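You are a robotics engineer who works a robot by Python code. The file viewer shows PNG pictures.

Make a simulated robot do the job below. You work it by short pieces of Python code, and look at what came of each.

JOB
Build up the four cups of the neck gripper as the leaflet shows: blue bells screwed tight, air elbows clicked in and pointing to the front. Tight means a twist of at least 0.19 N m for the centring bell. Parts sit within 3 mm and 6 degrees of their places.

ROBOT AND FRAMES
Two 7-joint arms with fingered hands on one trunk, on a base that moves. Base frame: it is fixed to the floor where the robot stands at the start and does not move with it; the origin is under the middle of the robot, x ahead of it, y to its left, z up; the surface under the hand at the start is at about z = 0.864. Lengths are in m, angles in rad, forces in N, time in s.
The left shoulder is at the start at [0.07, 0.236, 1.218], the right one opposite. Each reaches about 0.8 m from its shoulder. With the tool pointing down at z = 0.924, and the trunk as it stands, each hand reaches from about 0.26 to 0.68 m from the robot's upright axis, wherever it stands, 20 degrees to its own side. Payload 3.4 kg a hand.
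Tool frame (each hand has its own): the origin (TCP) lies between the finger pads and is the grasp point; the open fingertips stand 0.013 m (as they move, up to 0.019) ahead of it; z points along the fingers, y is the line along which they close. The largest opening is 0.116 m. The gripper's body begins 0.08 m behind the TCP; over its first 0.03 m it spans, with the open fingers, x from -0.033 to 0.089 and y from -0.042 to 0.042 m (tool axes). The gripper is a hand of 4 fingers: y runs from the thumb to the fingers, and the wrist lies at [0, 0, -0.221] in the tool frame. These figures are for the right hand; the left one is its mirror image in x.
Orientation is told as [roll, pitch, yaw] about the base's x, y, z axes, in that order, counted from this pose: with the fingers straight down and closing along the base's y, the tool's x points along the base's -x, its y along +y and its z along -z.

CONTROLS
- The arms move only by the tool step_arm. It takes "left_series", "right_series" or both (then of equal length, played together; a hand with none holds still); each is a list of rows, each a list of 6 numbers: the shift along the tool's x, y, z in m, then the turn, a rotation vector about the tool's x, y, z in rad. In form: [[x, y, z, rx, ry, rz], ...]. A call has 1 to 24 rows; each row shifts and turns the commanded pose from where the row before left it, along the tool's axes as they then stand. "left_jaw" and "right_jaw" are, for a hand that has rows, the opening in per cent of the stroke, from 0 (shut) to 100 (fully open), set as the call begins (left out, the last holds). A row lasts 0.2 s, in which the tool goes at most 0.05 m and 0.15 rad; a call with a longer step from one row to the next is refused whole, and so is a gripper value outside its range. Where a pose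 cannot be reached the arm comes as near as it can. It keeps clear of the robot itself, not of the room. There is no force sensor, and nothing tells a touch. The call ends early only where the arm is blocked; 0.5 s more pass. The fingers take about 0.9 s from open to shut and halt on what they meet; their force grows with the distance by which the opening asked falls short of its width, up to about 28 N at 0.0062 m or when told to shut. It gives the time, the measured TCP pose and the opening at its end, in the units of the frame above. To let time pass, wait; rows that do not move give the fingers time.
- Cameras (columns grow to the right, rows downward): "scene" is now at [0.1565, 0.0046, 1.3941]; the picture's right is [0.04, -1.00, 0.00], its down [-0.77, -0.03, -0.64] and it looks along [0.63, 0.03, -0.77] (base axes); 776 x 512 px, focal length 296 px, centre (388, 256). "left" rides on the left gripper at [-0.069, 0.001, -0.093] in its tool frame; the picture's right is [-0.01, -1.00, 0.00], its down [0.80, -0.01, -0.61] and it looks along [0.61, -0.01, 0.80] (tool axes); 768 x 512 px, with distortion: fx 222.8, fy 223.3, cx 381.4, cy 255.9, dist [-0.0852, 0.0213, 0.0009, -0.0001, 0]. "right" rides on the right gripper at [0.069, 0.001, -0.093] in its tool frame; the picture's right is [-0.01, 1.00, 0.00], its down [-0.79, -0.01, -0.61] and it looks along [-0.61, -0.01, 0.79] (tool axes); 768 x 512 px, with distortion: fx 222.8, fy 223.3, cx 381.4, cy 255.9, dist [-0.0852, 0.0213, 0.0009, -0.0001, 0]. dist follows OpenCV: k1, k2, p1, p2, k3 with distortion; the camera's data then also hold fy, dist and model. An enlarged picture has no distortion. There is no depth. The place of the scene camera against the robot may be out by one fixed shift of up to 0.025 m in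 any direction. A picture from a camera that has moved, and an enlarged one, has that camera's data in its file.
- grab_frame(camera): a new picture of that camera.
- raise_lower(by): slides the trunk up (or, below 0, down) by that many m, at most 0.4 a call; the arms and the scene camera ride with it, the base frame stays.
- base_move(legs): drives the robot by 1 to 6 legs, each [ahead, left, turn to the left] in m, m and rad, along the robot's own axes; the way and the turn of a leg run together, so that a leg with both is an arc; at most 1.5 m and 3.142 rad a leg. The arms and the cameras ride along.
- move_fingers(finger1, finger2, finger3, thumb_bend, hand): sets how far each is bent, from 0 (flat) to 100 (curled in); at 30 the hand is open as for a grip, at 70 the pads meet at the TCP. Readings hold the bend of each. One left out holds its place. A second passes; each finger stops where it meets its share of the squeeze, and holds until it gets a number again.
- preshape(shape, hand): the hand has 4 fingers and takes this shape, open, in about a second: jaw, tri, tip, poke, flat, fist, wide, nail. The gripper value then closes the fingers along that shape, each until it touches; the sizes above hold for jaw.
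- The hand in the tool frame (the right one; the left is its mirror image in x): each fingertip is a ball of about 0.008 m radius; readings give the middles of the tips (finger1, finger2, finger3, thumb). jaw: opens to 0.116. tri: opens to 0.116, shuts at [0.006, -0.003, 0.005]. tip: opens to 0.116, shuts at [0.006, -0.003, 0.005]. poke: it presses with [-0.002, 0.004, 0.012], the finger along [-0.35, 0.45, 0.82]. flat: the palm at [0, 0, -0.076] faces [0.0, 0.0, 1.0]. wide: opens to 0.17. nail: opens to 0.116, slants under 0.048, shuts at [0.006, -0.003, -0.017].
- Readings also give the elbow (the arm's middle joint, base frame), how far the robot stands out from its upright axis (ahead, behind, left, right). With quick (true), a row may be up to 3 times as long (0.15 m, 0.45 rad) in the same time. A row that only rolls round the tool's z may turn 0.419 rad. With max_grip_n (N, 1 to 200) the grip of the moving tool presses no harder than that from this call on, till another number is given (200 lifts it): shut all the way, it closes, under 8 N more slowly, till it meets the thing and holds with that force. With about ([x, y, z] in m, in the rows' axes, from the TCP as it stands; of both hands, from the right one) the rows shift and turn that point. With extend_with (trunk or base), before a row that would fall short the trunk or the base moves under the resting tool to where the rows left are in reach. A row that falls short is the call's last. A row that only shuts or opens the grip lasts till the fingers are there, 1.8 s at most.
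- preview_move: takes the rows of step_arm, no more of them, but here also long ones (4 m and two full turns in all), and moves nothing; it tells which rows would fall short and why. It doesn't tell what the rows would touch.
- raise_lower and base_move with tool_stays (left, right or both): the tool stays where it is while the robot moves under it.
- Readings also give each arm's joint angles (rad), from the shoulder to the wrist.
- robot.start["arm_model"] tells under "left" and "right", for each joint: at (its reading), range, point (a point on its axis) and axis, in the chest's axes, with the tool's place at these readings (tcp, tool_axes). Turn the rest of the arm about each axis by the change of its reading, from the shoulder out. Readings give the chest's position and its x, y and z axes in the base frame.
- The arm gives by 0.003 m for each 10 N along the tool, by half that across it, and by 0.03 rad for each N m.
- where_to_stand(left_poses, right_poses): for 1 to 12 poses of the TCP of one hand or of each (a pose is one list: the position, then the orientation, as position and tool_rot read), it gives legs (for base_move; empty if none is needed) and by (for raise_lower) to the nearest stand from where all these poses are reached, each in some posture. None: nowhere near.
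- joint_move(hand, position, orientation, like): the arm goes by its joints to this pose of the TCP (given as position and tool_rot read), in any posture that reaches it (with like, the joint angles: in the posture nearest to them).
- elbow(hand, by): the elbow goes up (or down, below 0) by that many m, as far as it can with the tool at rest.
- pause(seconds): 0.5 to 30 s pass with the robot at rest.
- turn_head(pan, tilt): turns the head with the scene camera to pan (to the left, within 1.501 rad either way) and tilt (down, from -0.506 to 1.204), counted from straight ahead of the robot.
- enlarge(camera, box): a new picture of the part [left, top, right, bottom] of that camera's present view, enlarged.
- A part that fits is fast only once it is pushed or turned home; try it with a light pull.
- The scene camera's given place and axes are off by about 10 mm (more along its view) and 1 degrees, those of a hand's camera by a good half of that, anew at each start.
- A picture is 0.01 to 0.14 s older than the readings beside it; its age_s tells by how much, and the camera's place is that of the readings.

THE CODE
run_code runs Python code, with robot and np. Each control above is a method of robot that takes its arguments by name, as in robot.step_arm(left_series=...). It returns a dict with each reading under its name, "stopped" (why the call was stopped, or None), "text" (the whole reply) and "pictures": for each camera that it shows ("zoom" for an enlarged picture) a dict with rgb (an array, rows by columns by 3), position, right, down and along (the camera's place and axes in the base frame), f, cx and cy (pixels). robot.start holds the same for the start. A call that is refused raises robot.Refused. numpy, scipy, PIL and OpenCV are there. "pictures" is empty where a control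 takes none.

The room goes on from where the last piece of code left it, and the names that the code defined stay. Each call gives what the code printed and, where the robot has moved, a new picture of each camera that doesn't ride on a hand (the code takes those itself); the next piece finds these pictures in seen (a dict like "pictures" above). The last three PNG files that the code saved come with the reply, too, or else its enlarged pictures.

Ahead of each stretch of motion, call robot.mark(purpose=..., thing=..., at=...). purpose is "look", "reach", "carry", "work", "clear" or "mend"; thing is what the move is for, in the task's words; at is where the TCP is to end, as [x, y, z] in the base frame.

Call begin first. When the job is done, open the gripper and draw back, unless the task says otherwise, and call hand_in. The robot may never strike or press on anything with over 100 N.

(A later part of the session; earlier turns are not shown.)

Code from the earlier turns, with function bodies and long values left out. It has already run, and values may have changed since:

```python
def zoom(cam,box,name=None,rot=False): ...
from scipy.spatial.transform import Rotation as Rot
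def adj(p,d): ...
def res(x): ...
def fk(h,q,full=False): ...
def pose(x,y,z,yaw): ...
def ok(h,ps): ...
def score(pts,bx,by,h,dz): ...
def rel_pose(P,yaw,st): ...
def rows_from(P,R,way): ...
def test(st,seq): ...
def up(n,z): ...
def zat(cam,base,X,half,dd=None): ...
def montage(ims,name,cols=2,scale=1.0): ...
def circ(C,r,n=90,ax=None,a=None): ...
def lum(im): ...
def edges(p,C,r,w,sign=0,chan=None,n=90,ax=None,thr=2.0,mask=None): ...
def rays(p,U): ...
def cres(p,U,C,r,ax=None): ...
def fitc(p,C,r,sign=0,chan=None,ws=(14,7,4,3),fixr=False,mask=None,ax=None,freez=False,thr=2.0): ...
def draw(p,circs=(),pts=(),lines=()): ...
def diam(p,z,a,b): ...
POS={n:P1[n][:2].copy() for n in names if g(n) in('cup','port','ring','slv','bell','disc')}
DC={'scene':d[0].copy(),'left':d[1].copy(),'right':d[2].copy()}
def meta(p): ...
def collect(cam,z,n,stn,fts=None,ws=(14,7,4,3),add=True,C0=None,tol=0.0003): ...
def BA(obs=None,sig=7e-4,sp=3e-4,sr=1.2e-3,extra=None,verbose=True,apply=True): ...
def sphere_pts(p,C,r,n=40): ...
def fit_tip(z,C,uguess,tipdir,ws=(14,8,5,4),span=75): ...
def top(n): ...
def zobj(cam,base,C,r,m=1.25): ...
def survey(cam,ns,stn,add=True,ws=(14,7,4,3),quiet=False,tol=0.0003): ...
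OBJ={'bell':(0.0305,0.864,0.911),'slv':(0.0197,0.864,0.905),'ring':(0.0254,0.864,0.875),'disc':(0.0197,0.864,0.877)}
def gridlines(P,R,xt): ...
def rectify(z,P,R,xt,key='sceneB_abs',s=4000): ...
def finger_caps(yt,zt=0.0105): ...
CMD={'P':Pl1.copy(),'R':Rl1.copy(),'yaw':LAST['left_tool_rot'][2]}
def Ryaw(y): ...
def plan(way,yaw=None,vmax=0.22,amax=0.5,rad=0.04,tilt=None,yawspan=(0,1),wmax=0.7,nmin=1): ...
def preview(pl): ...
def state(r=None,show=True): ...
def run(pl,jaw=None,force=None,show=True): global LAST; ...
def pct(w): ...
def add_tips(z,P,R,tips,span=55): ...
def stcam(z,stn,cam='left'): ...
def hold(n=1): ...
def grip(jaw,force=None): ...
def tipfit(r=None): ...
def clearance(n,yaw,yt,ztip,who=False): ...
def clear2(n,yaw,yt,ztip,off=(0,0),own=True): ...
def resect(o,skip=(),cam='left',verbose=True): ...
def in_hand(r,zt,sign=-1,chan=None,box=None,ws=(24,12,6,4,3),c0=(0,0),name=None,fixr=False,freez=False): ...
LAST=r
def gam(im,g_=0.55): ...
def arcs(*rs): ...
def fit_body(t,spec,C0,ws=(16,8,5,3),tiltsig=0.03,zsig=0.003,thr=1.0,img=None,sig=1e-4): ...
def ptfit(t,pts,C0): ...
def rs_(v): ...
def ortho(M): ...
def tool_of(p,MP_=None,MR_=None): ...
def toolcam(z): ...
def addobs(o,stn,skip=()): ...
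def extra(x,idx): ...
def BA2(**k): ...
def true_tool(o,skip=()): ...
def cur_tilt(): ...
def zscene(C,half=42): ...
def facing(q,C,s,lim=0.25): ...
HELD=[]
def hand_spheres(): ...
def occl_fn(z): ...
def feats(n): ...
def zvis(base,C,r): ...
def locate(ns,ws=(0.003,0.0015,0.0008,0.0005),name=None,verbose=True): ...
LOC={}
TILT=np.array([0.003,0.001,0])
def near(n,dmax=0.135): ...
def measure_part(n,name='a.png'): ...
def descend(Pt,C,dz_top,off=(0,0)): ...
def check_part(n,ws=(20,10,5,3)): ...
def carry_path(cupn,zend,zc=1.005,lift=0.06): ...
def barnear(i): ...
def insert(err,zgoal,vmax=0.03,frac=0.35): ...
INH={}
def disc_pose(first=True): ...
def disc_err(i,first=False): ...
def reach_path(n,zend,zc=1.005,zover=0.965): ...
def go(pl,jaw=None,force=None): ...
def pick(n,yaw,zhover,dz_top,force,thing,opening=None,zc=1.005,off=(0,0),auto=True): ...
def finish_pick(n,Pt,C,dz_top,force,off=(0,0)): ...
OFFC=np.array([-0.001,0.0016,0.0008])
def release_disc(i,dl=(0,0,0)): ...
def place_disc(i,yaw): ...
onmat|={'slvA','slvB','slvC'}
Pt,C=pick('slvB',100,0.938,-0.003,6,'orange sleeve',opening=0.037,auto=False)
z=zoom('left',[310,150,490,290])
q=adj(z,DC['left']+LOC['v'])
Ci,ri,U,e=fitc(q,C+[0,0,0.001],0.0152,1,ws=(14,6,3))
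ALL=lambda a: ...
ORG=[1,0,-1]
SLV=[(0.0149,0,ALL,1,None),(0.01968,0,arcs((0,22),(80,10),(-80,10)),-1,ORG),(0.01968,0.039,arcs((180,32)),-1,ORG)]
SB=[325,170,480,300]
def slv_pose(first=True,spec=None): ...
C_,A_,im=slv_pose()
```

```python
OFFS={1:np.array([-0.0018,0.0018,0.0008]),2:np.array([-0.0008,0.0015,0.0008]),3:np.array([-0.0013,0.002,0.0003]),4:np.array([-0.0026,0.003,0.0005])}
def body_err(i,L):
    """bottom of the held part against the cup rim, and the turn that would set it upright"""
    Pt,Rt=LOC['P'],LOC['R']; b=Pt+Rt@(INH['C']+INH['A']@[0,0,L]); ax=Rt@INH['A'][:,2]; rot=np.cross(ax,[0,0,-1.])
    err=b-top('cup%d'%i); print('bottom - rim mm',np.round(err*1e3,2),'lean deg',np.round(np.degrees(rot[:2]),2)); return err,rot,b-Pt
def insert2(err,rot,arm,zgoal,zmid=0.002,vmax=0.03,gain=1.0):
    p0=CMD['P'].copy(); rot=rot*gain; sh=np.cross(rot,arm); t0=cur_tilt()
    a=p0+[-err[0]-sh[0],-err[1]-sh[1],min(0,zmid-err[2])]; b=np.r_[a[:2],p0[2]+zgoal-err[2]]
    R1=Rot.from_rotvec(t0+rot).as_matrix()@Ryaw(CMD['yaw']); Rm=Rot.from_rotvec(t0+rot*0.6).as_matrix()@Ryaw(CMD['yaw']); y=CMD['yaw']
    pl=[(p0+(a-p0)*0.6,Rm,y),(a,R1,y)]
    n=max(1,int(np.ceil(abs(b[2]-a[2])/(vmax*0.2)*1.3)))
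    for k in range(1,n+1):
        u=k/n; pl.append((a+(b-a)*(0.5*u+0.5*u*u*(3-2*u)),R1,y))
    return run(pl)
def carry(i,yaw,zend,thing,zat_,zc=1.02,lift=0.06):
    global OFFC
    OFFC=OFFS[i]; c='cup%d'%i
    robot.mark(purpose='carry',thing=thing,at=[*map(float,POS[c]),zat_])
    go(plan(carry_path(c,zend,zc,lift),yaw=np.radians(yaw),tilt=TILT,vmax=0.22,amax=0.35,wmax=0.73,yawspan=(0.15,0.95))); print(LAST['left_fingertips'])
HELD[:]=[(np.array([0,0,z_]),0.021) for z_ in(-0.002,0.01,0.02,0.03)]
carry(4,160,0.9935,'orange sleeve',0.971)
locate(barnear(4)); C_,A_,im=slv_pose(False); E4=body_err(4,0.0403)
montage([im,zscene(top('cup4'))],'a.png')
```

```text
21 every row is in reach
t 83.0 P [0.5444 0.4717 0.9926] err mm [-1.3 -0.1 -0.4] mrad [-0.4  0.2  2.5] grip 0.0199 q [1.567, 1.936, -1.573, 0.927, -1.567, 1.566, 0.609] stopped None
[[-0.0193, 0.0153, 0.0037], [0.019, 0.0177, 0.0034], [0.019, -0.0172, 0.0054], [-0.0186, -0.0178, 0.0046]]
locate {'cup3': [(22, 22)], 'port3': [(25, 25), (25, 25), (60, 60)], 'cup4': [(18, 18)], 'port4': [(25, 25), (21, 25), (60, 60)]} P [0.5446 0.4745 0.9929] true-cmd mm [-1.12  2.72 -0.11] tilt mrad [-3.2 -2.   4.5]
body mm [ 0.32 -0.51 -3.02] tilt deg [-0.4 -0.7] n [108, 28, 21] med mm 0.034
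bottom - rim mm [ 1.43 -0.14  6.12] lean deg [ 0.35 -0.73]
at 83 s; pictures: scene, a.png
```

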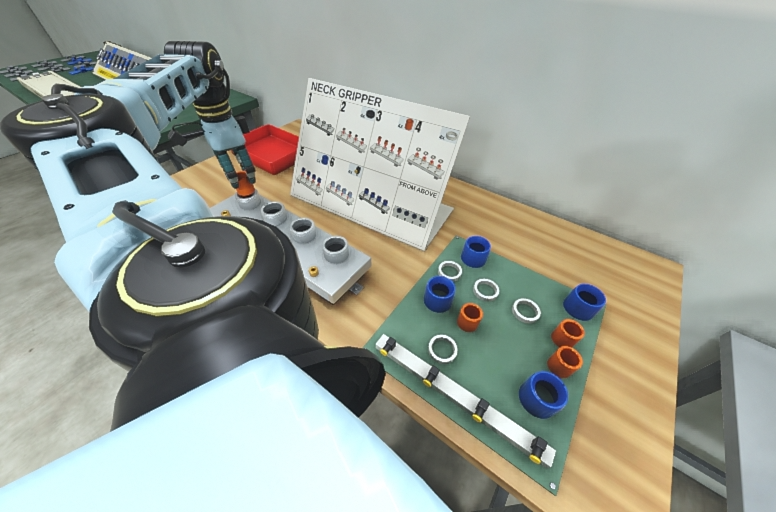

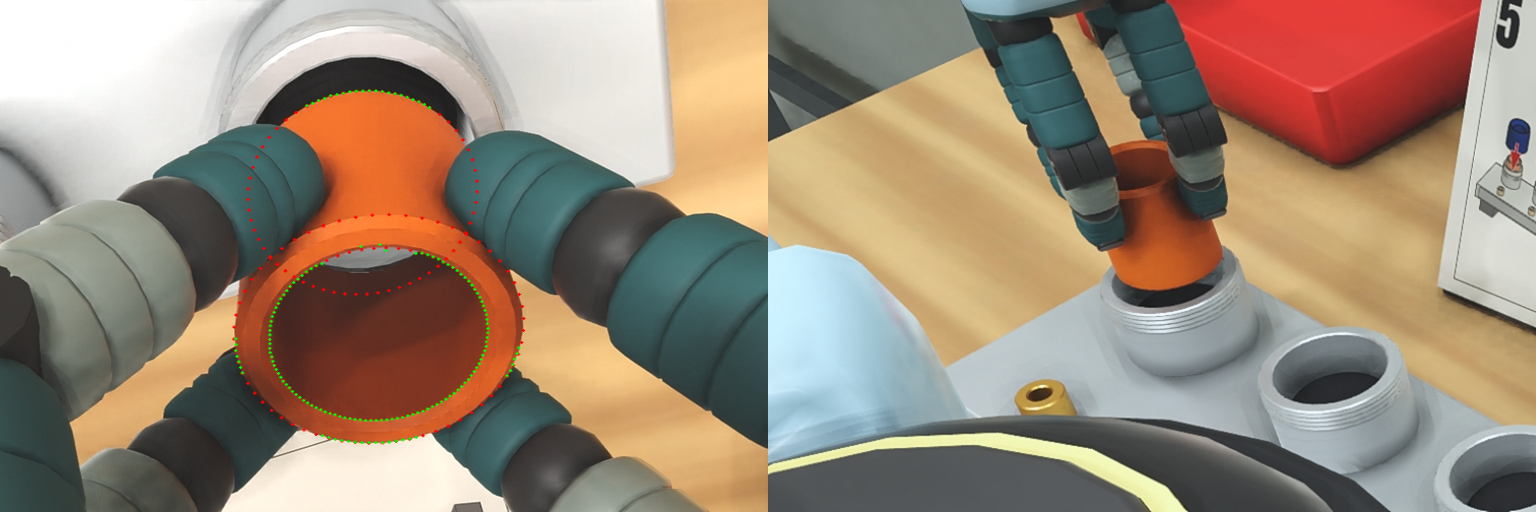

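```python
insert2(*E4,-0.0185)
print(LAST['left_fingertips'])
locate(barnear(4)); C_,A_,im=slv_pose(False,SLV[:2]); E4=body_err(4,0.0403)
montage([im,zscene(top('cup4'))],'a.png')
```

```text
t 84.9 P [0.5413 0.4711 0.9712] err mm [-2.5 -0.6  2.8] mrad [ 1.8 -1.8  3.5] grip 0.0199 q [1.621, 1.958, -1.672, 0.955, -1.555, 1.496, 0.616] stopped None
[[-0.0193, 0.0153, 0.0037], [0.0196, 0.0156, 0.0035], [0.0179, -0.017, 0.0038], [-0.0186, -0.0178, 0.0046]]
locate {'cup3': [(17, 17)], 'port3': [(25, 25), (25, 25), (58, 58)], 'port4': [(25, 25), (15, 25), (60, 60)]} P [0.5414 0.4747 0.9708] true-cmd mm [-2.45  2.94  2.41] tilt mrad [  5.4 -15.2   5.1]
body mm [ 0.4  -0.76 -3.55] tilt deg [-0.8 -0.4] n [120, 29] med mm 0.029
bottom - rim mm [ -1.05   0.18 -15.44] lean deg [0.33 0.18]
at 85 s; pictures: scene, a.png
```

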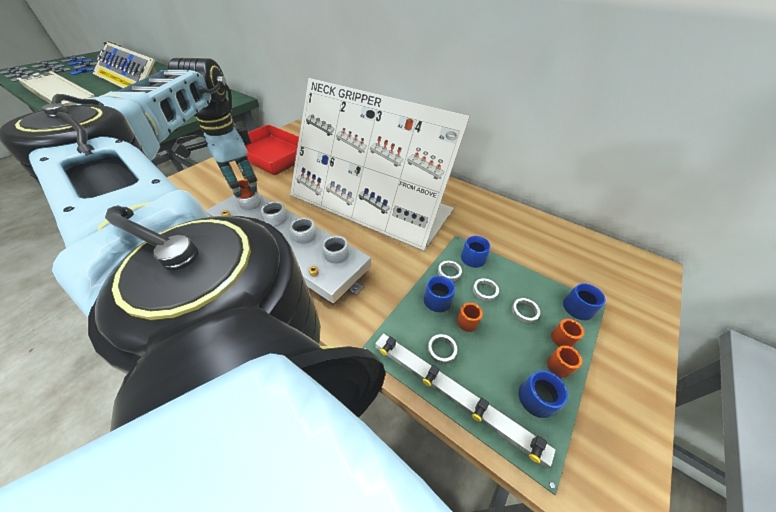

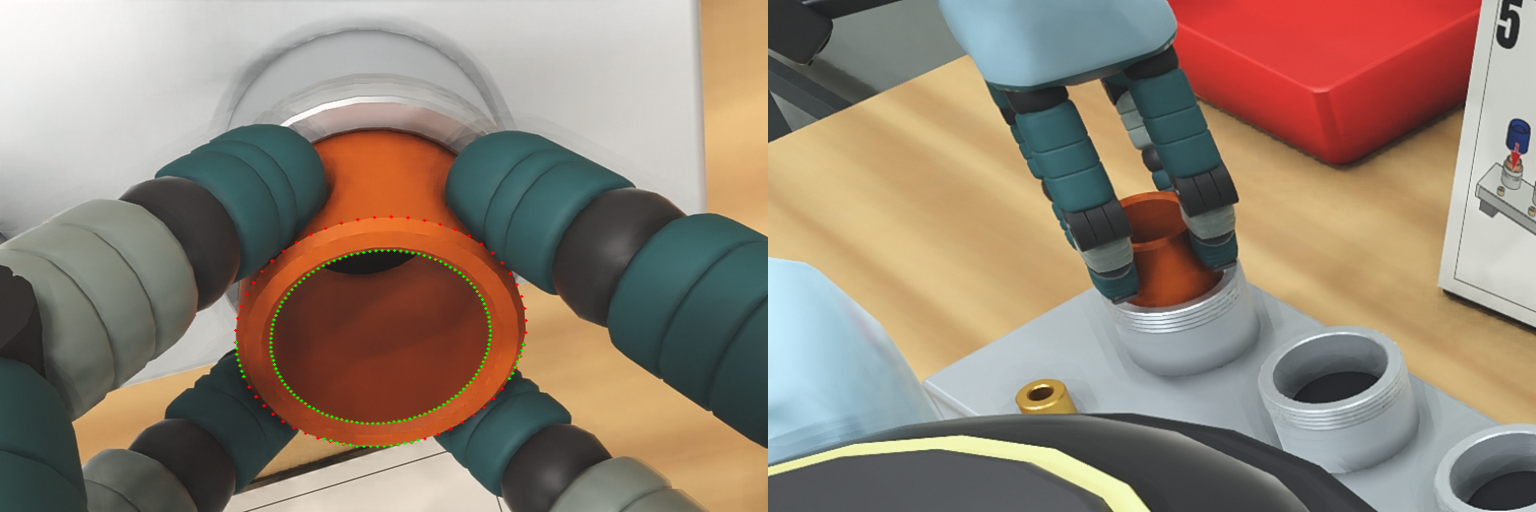

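```python
def release(thing,opening,dl=(0,0,0.001)):
    robot.mark(purpose='clear',thing=thing,at=[*map(float,CMD['P']+dl)])
    run([(CMD['P']+dl,CMD['R'].copy(),CMD['yaw'])],jaw=pct(opening))
SLVPOS={}
def slv_seat(i):
    locate(barnear(i),verbose=False); C_,A_,im=slv_pose(False,SLV[:2]); c=LOC['P']+LOC['R']@C_; SLVPOS[i]=c
    print('sleeve shoulder - rim mm',np.round((c-top('cup%d'%i))*1e3,2)); return im
release('orange sleeve',0.037); montage([slv_seat(4),zscene(top('cup4'))],'a.png')
```

```text
t 86.1 P [0.5404 0.4714 0.9698] err mm [-3.4 -0.3  0.4] mrad [2.5 0.1 1.5] grip 0.0374 q [1.621, 1.965, -1.674, 0.965, -1.557, 1.496, 0.62] stopped None
body mm [ 0.26 -1.34 -5.05] tilt deg [-0.9 -0.5] n [120, 27] med mm 0.031
sleeve shoulder - rim mm [-1.03  0.77 24.36]
at 86 s; pictures: scene, a.png
```

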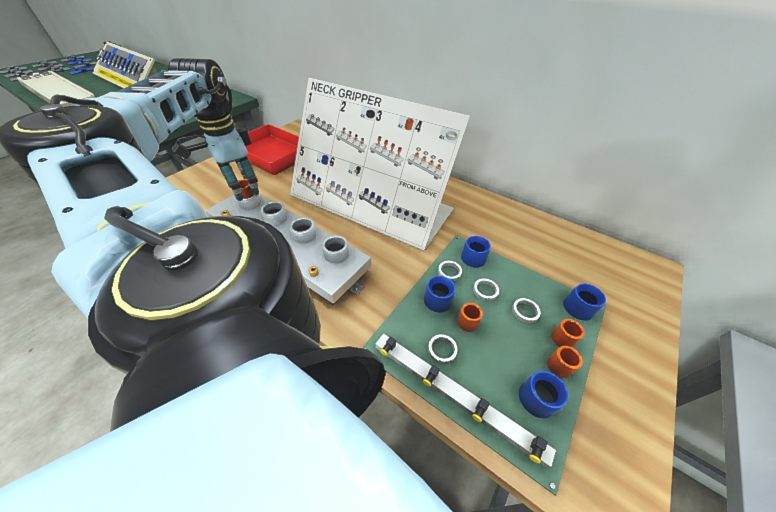

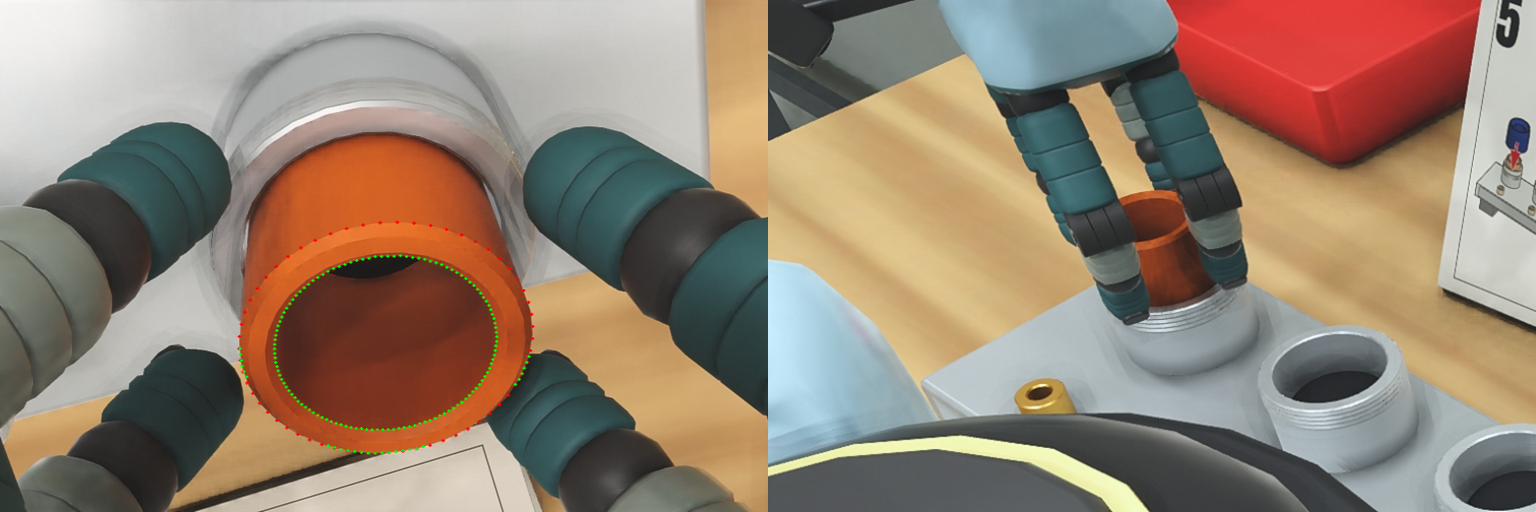

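```python
OFFM=np.array([-0.0025,0.0003,0.0005])
def do_sleeve(n,yaw,i,yawc):
    HELD[:]=[]
    if not pick(n,yaw,0.936,-0.003,6,'orange sleeve',zc=1.015): print('not gripped'); return
    slv_pose(); HELD[:]=[(np.array([0,0,z_]),0.021) for z_ in(-0.002,0.01,0.02,0.03)]
    carry(i,yawc,0.9935,'orange sleeve',0.971)
    locate(barnear_s(i)); C_,A_,im=slv_pose(False); E=body_err(i,0.0403); ims=[im]
    if np.hypot(*E[0][:2])<0.005 and 0.003<E[0][2]<0.01 and np.linalg.norm(E[1])<0.06:
        insert2(*E,-0.0175,gain=0.7); locate(barnear_s(i)); C_,A_,im=slv_pose(False,SLV[:2]); E=body_err(i,0.0403); ims.append(im)
        if E[0][2]<-0.0135:
            release('orange sleeve',0.037); FILLED.add('cup%d'%i); ims+=[slv_seat(i),zscene(top('cup%d'%i))]
    montage(ims,'c.png')
FILLED={'cup4'}
def barnear(i): return [k+str(j) for j in(i-1,i,i+1) if 1<=j<=4 for k in('cup','port') if k+str(j) not in FILLED]
barnear_s=barnear
do_sleeve('slvA',82,3,155)
```

```text
18 every row is in reach
t 90.9 P [ 0.584  -0.0965  0.9348] err mm [-2.2  0.3 -0.7] mrad [-1.9 -0.1  0.8] grip 0.0373 q [1.487, 1.246, -1.684, 2.149, -1.703, 1.424, 1.168] stopped None
locate {'ringD': [(7, 7)], 'ringB': [(40, 40), (43, 43)], 'bellA': [(47, 60)], 'ringC': [(48, 48), (60, 60)], 'ringA': [(41, 41), (44, 44)]} P [ 0.584  -0.0953  0.9351] true-cmd mm [-2.25  1.55 -0.37] tilt mrad [0.3 1.  1.2]
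slvA moved mm [ 0.2 -0. ] r 19.68 84 0.035 | part - tcp mm [ -0.1  -1.3 -30.9]
t 92.4 P [ 0.583  -0.0999  0.9012] err mm [-3.2 -1.8 -0.4] mrad [-1.9 -0.1  0.8] grip 0.0373 q [1.419, 1.215, -1.717, 2.114, -1.772, 1.353, 1.18] stopped None
between fingers mm [-1.6 -0.  -3. ] r 19.59 71 0.033
t 93.9 P [ 0.5839 -0.0979  0.9017] err mm [-2.3  0.2  0.1] mrad [-1.9 -0.1  0.8] grip 0.0182 q [1.419, 1.216, -1.717, 2.115, -1.773, 1.353, 1.18] stopped None
[[-0.0189, 0.0183, 0.0052], [0.0192, 0.0188, 0.0043], [0.0194, -0.0167, 0.0045], [-0.0189, -0.0153, 0.0051]] (array([0.0006, 0.0012]), np.float64(0.017761824753423864), np.float64(0.004775))
body mm [-0.13  1.86 -3.47] tilt deg [ 0.5 -0.8] n [120, 29, 21] med mm 0.032
17 every row is in reach
t 97.9 P [0.5404 0.3772 0.9929] err mm [-2.3 -0.7 -0.3] mrad [-3.4 -4.1 -1.3] grip 0.0182 q [1.613, 2.154, -1.585, 1.504, -1.593, 1.583, 0.878] stopped None
[[-0.0192, 0.018, 0.004], [0.0192, 0.0188, 0.0043], [0.0192, -0.016, 0.0037], [-0.0189, -0.0153, 0.0051]]
locate {'port2': [(25, 25), (25, 25), (60, 60)], 'cup3': [(16, 16)], 'port3': [(26, 26), (19, 26), (60, 60)], 'port4': [(25, 25), (25, 25), (60, 60)]} P [0.5411 0.3799 0.993 ] true-cmd mm [-1.59  1.94 -0.2 ] tilt mrad [-0.3 -4.4 -1.2]
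body mm [-0.05  1.47 -3.68] tilt deg [ 0.3 -0.5] n [103, 23, 21] med mm 0.033
bottom - rim mm [-1.04 -1.03  6.88] lean deg [-0.49 -0.09]
t 99.9 P [0.5409 0.3794 0.9712] err mm [-2.8  0.2  2.4] mrad [ 3.6 -5.6 -1.2] grip 0.018 q [1.609, 2.149, -1.653, 1.491, -1.587, 1.511, 0.869] stopped None
locate {'port2': [(25, 25), (25, 25), (60, 60)], 'port3': [(25, 25), (21, 25), (60, 60)], 'port4': [(22, 22), (25, 25), (60, 60)]} P [0.5412 0.3818 0.9708] true-cmd mm [-2.45  2.6   1.97] tilt mrad [ 1.1 -6.  -0.8]
body mm [ 0.13  1.1  -4.09] tilt deg [-0.1 -0.2] n [120, 26] med mm 0.032
bottom - rim mm [ -0.46   0.83 -14.93] lean deg [-0.05  0.09]
t 100.9 P [0.542  0.3805 0.9701] err mm [-1.7  1.3  0.3] mrad [ 2.7 -3.  -1.3] grip 0.04 q [1.609, 2.147, -1.655, 1.492, -1.587, 1.511, 0.871] stopped None
body mm [-0.33  1.13 -5.21] tilt deg [-0.1 -0.3] n [120, 27] med mm 0.032
sleeve shoulder - rim mm [-0.52  1.13 25.5 ]
at 101 s; pictures: scene, b.png, a.png, c.png
```

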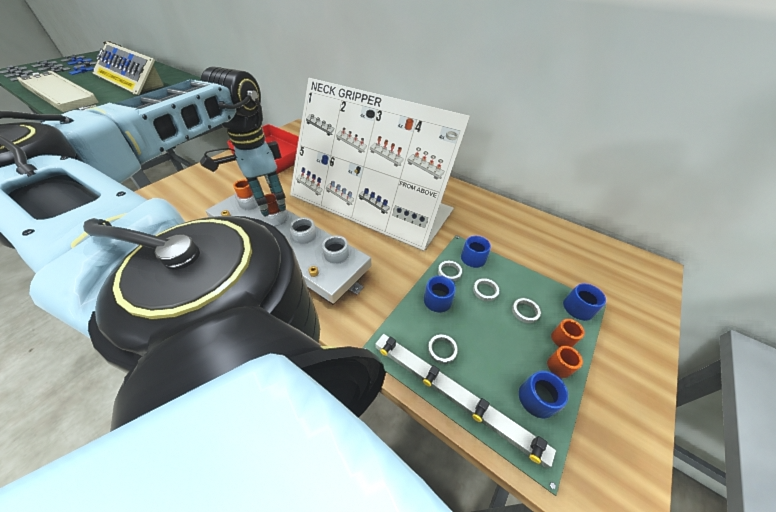

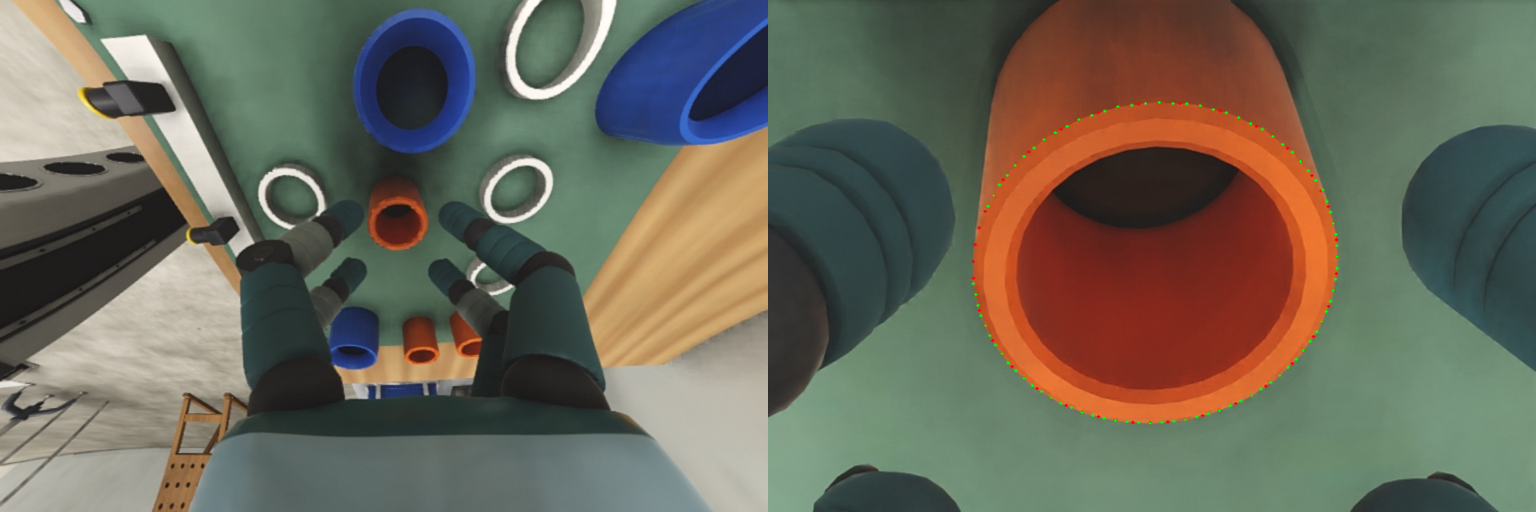

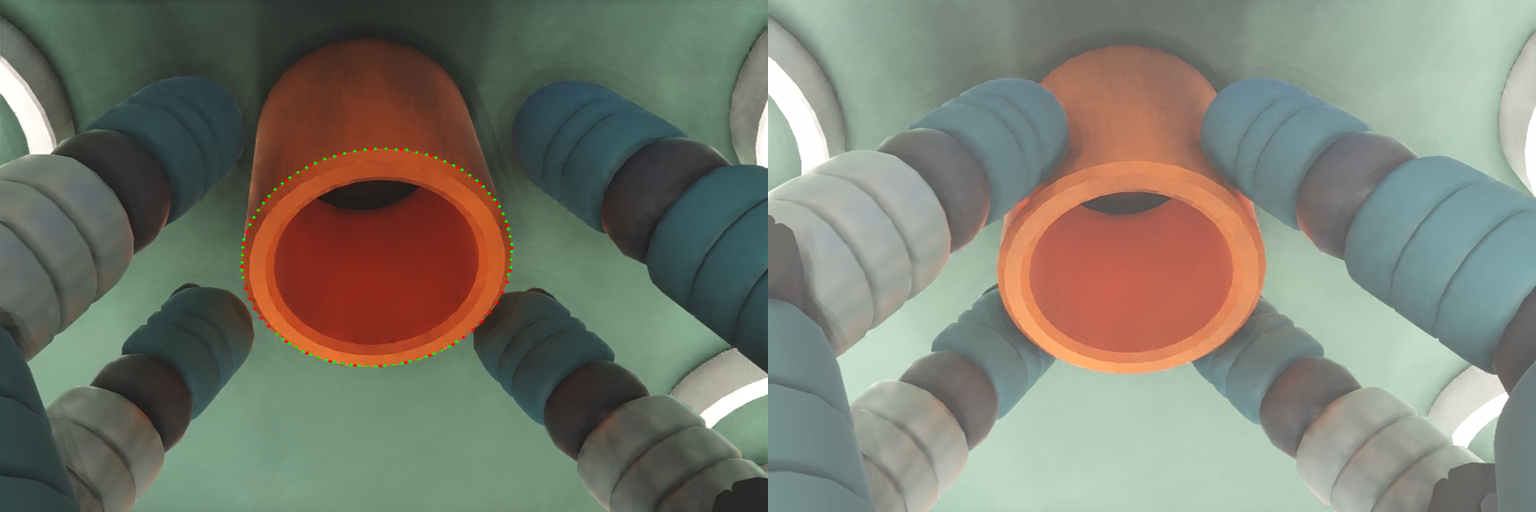

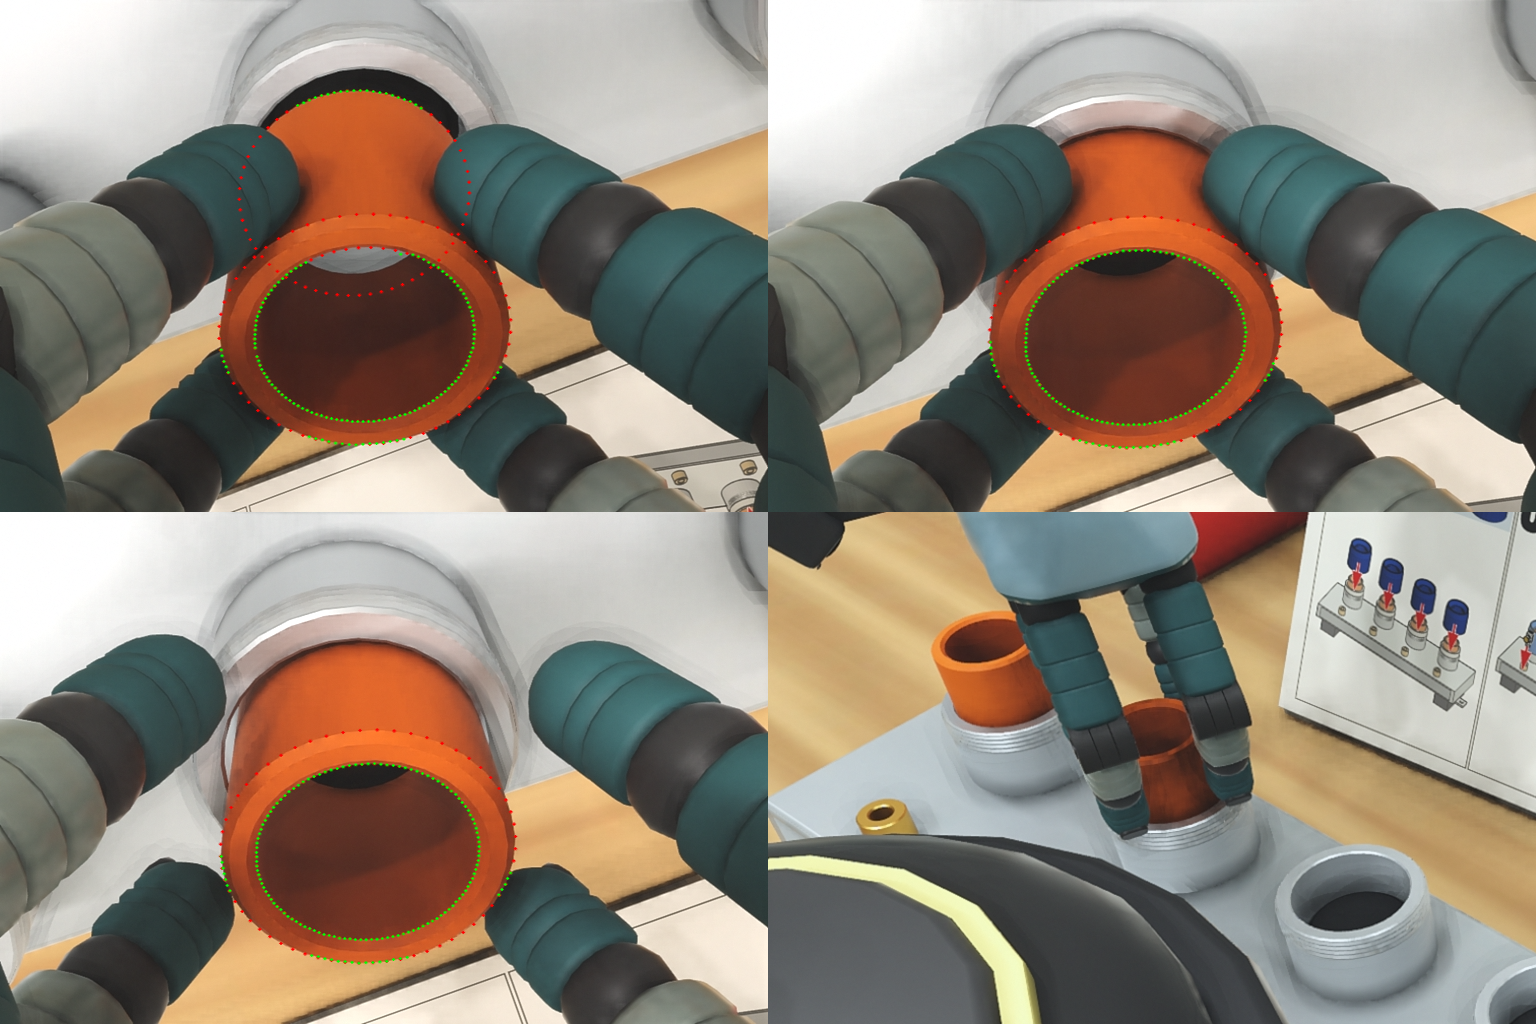

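```python
print([int(round(1e3*clearance('slvD',np.radians(a),0.0265,0.896))) for a in range(160,185,4)])
do_sleeve('slvD',172,2,165)
```

```text
[5, 7, 9, 11, 13, 15, 18]
20 every row is in reach
t 105.5 P [ 0.657  -0.2569  0.9367] err mm [-0.9  0.2  1.2] mrad [-4.  -0.9  1. ] grip 0.0387 q [1.48, 0.6, -1.628, 1.51, -1.642, 1.456, 2.74] stopped None
locate {'ringD': [(26, 27), (26, 26)], 'bellD': [(60, 60)], 'slvC': [(60, 60)]} P [ 0.6554 -0.257   0.9372] true-cmd mm [-2.44  0.09  1.7 ] tilt mrad [ 0.4  1.4 -0.1]
slvD moved mm [ 0.1 -0.1] r 19.69 84 0.045 | part - tcp mm [  0.1   0.1 -33. ]
t 107.1 P [ 0.6567 -0.2553  0.9   ] err mm [-1.2  1.7  0.5] mrad [-4.  -0.9 -1. ] grip 0.0387 q [1.419, 0.586, -1.656, 1.478, -1.686, 1.389, 2.731] stopped None
between fingers mm [ 0.5  0.8 -3.3] r 19.76 60 0.052
t 108.6 P [ 0.6562 -0.2558  0.8998] err mm [-1.7  1.2  0.3] mrad [-4.  -0.9 -1. ] grip 0.0189 q [1.417, 0.585, -1.656, 1.478, -1.688, 1.388, 2.733] stopped None
[[-0.0185, 0.0179, 0.0041], [0.0189, 0.0196, 0.0042], [0.0195, -0.0179, 0.0036], [-0.0192, -0.0149, 0.0044]] (array([0.0013, 0.0008]), np.float64(0.01795612552918229), np.float64(0.0040750000000000005))
body mm [ 0.53  1.9  -4.71] tilt deg [ 0.3 -0.8] n [120, 29, 21] med mm 0.032
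18 every row is in reach
t 112.9 P [0.5388 0.2836 0.991 ] err mm [-1.7  0.  -1.7] mrad [-1.5  0.7  2.2] grip 0.0193 q [1.649, 2.224, -1.621, 1.883, -1.614, 1.595, 1.367] stopped None
[[-0.0189, 0.0173, 0.0037], [0.0191, 0.0189, 0.0041], [0.0195, -0.0165, 0.0041], [-0.0192, -0.0149, 0.0044]]
locate {'cup1': [(27, 27)], 'port1': [(26, 26), (26, 26), (60, 60)], 'cup2': [(14, 14)], 'port2': [(25, 25), (17, 25), (60, 60)], 'port3': [(25, 25), (25, 25), (60, 60)]} P [0.5394 0.2849 0.992 ] true-cmd mm [-1.1   1.26 -0.72] tilt mrad [1.6 2.1 2.7]
body mm [ 0.92  1.4  -5.04] tilt deg [ 0.3 -1.5] n [115, 29, 21] med mm 0.028
bottom - rim mm [-0.81 -1.33  7.23] lean deg [-0.72 -1.49]
t 115.0 P [0.538  0.2846 0.9686] err mm [-2.6 -0.6  0.6] mrad [2.3 0.5 1.2] grip 0.019 q [1.648, 2.239, -1.679, 1.883, -1.628, 1.52, 1.351] stopped None
locate {'cup1': [(25, 25)], 'port1': [(25, 25), (25, 25), (60, 60)], 'port2': [(25, 25), (14, 25), (60, 60)], 'port3': [(25, 25), (25, 25), (58, 58)]} P [0.5379 0.2872 0.9691] true-cmd mm [-2.77  1.99  1.18] tilt mrad [ -3.1 -15.2   2.5]
body mm [ 1.1   1.43 -5.49] tilt deg [-0.1 -0.9] n [120, 29] med mm 0.03
bottom - rim mm [ -1.23   0.47 -15.15] lean deg [ 0.01 -0.06]
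t 116.4 P [0.5367 0.2851 0.967 ] err mm [-3.9 -0.1 -2. ] mrad [1.9 2.7 1.2] grip 0.0359 q [1.648, 2.241, -1.681, 1.885, -1.628, 1.52, 1.353] stopped None
body mm [ 1.31  1.45 -6.23] tilt deg [ 0. -1.] n [120, 29] med mm 0.03
sleeve shoulder - rim mm [-1.16  0.52 25.22]
at 116 s; pictures: scene, b.png, a.png, c.png
```

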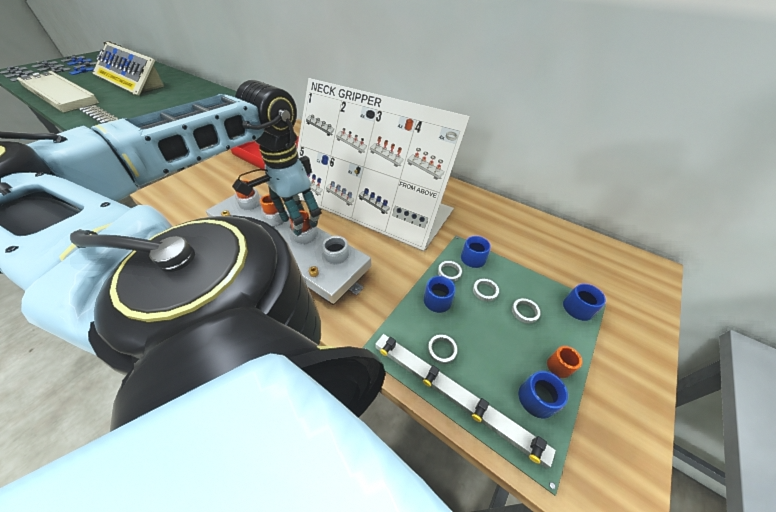

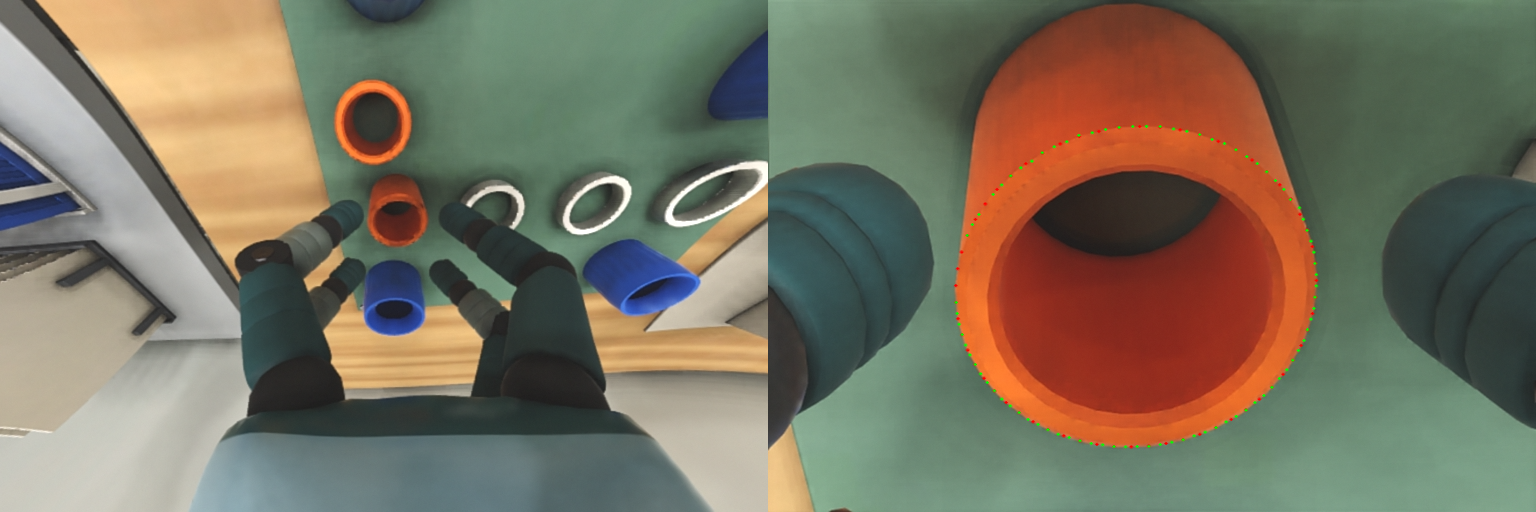

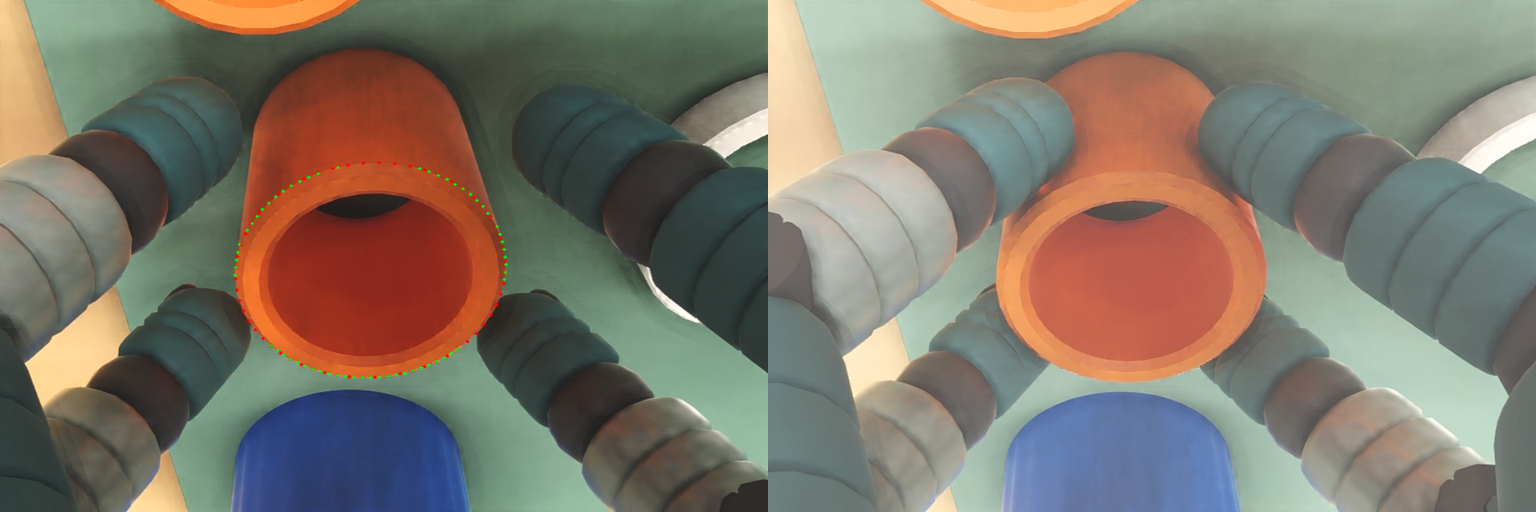

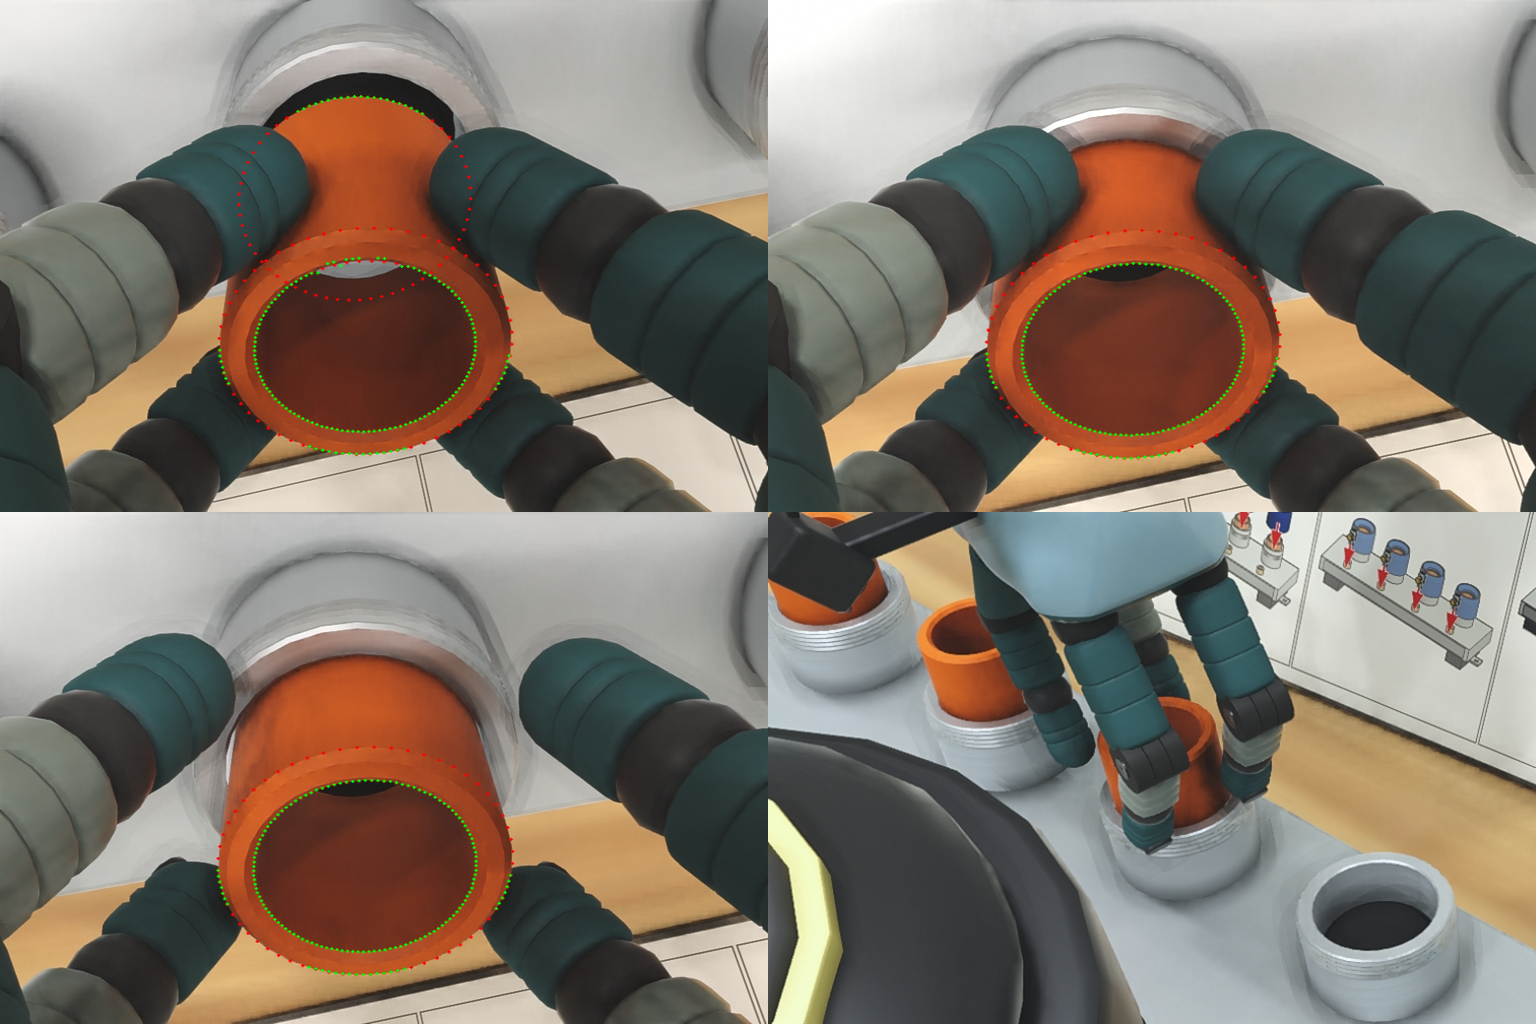

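```python
SLV[0]=(0.01497,0,ALL,1,None); SLV[1]=(0.01975,)+SLV[1][1:]
print([(a,int(round(1e3*clearance('slvC',np.radians(a),0.0265,0.896)))) for a in range(90,180,10)])
do_sleeve('slvC',150,1,155)
```

```text
[(90, 3), (100, 1), (110, 0), (120, 2), (130, 7), (140, 12), (150, 16), (160, 21), (170, 24)]
18 every row is in reach
t 120.5 P [ 0.5969 -0.2667  0.9367] err mm [-3.1 -1.7  1.2] mrad [ 1.2 -5.7  5. ] grip 0.0359 q [1.515, 0.621, -1.679, 1.735, -1.648, 1.442, 2.566] stopped None
locate {'ringD': [(24, 24), (22, 22)], 'bellB': [(56, 57)]} P [ 0.5965 -0.2653  0.9357] true-cmd mm [-3.49 -0.25  0.21] tilt mrad [ 4.4 -4.1  4.6]
slvC moved mm [0. 0.] r 19.67 88 0.041 | part - tcp mm [  1.    0.6 -31.5]
t 122.0 P [ 0.5983 -0.265   0.9015] err mm [-2.7 -0.5  0.5] mrad [ 0.2 -7.5  5. ] grip 0.0359 q [1.456, 0.611, -1.71, 1.703, -1.702, 1.381, 2.557] stopped None
between fingers mm [ 0.7  1.  -1.7] r 19.84 68 0.051
t 123.4 P [ 0.5983 -0.2649  0.9013] err mm [-2.7 -0.4  0.3] mrad [ 0.2 -7.5  5. ] grip 0.0177 q [1.456, 0.611, -1.71, 1.703, -1.703, 1.381, 2.557] stopped None
[[-0.0188, 0.0189, 0.004], [0.0191, 0.019, 0.0043], [0.0192, -0.0167, 0.0041], [-0.0187, -0.0152, 0.0043]] (array([0.0006, 0.0015]), np.float64(0.017767248403822093), np.float64(0.004175))
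body mm [ 0.4   1.32 -3.23] tilt deg [-0.3 -1. ] n [119, 29, 21] med mm 0.034
16 every row is in reach
t 127.3 P [0.5387 0.1889 0.9931] err mm [-1.   0.4  0.4] mrad [-0.7 -3.2  1.7] grip 0.0182 q [1.646, 2.189, -1.623, 2.164, -1.606, 1.599, 1.506] stopped None
[[-0.0189, 0.0169, 0.0041], [0.0195, 0.018, 0.0043], [0.0192, -0.0167, 0.0041], [-0.0187, -0.0152, 0.0043]]
locate {'cup1': [(17, 17)], 'port1': [(25, 25), (20, 25), (60, 60)], 'port2': [(25, 25), (25, 25), (60, 60)]} P [0.5382 0.191  0.9924] true-cmd mm [-1.46  2.46 -0.31] tilt mrad [ 2.2 -4.3  1.4]
body mm [ 0.48  0.69 -3.5 ] tilt deg [-0.4 -0.5] n [106, 27, 21] med mm 0.031
bottom - rim mm [ 0.2  -0.16  6.09] lean deg [-0.01 -0.39]
t 129.4 P [0.5373 0.189  0.9699] err mm [-2.   0.3  0.8] mrad [-0.5  1.6  1.7] grip 0.0176 q [1.62, 2.187, -1.682, 2.161, -1.639, 1.524, 1.506] stopped None
locate {'port1': [(25, 25), (21, 25), (60, 60)], 'port2': [(25, 25), (25, 25), (60, 60)]} P [0.5372 0.1909 0.9704] true-cmd mm [-2.14  2.21  1.28] tilt mrad [ 5.9 -4.8  2.1]
body mm [ 0.67  0.75 -3.78] tilt deg [-0.2 -0.1] n [120, 26] med mm 0.031
bottom - rim mm [ -0.38  -0.25 -15.64] lean deg [-0.22  0.08]
t 130.5 P [0.5373 0.1895 0.9695] err mm [-2.   0.8 -0.6] mrad [-0.5  1.6  1.7] grip 0.0383 q [1.618, 2.19, -1.682, 2.162, -1.639, 1.522, 1.504] stopped None
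body mm [ 0.94  1.18 -4.29] tilt deg [-0.2 -0.2] n [120, 29] med mm 0.032
sleeve shoulder - rim mm [-0.48 -0.38 24.65]
at 131 s; pictures: scene, b.png, a.png, c.png
```

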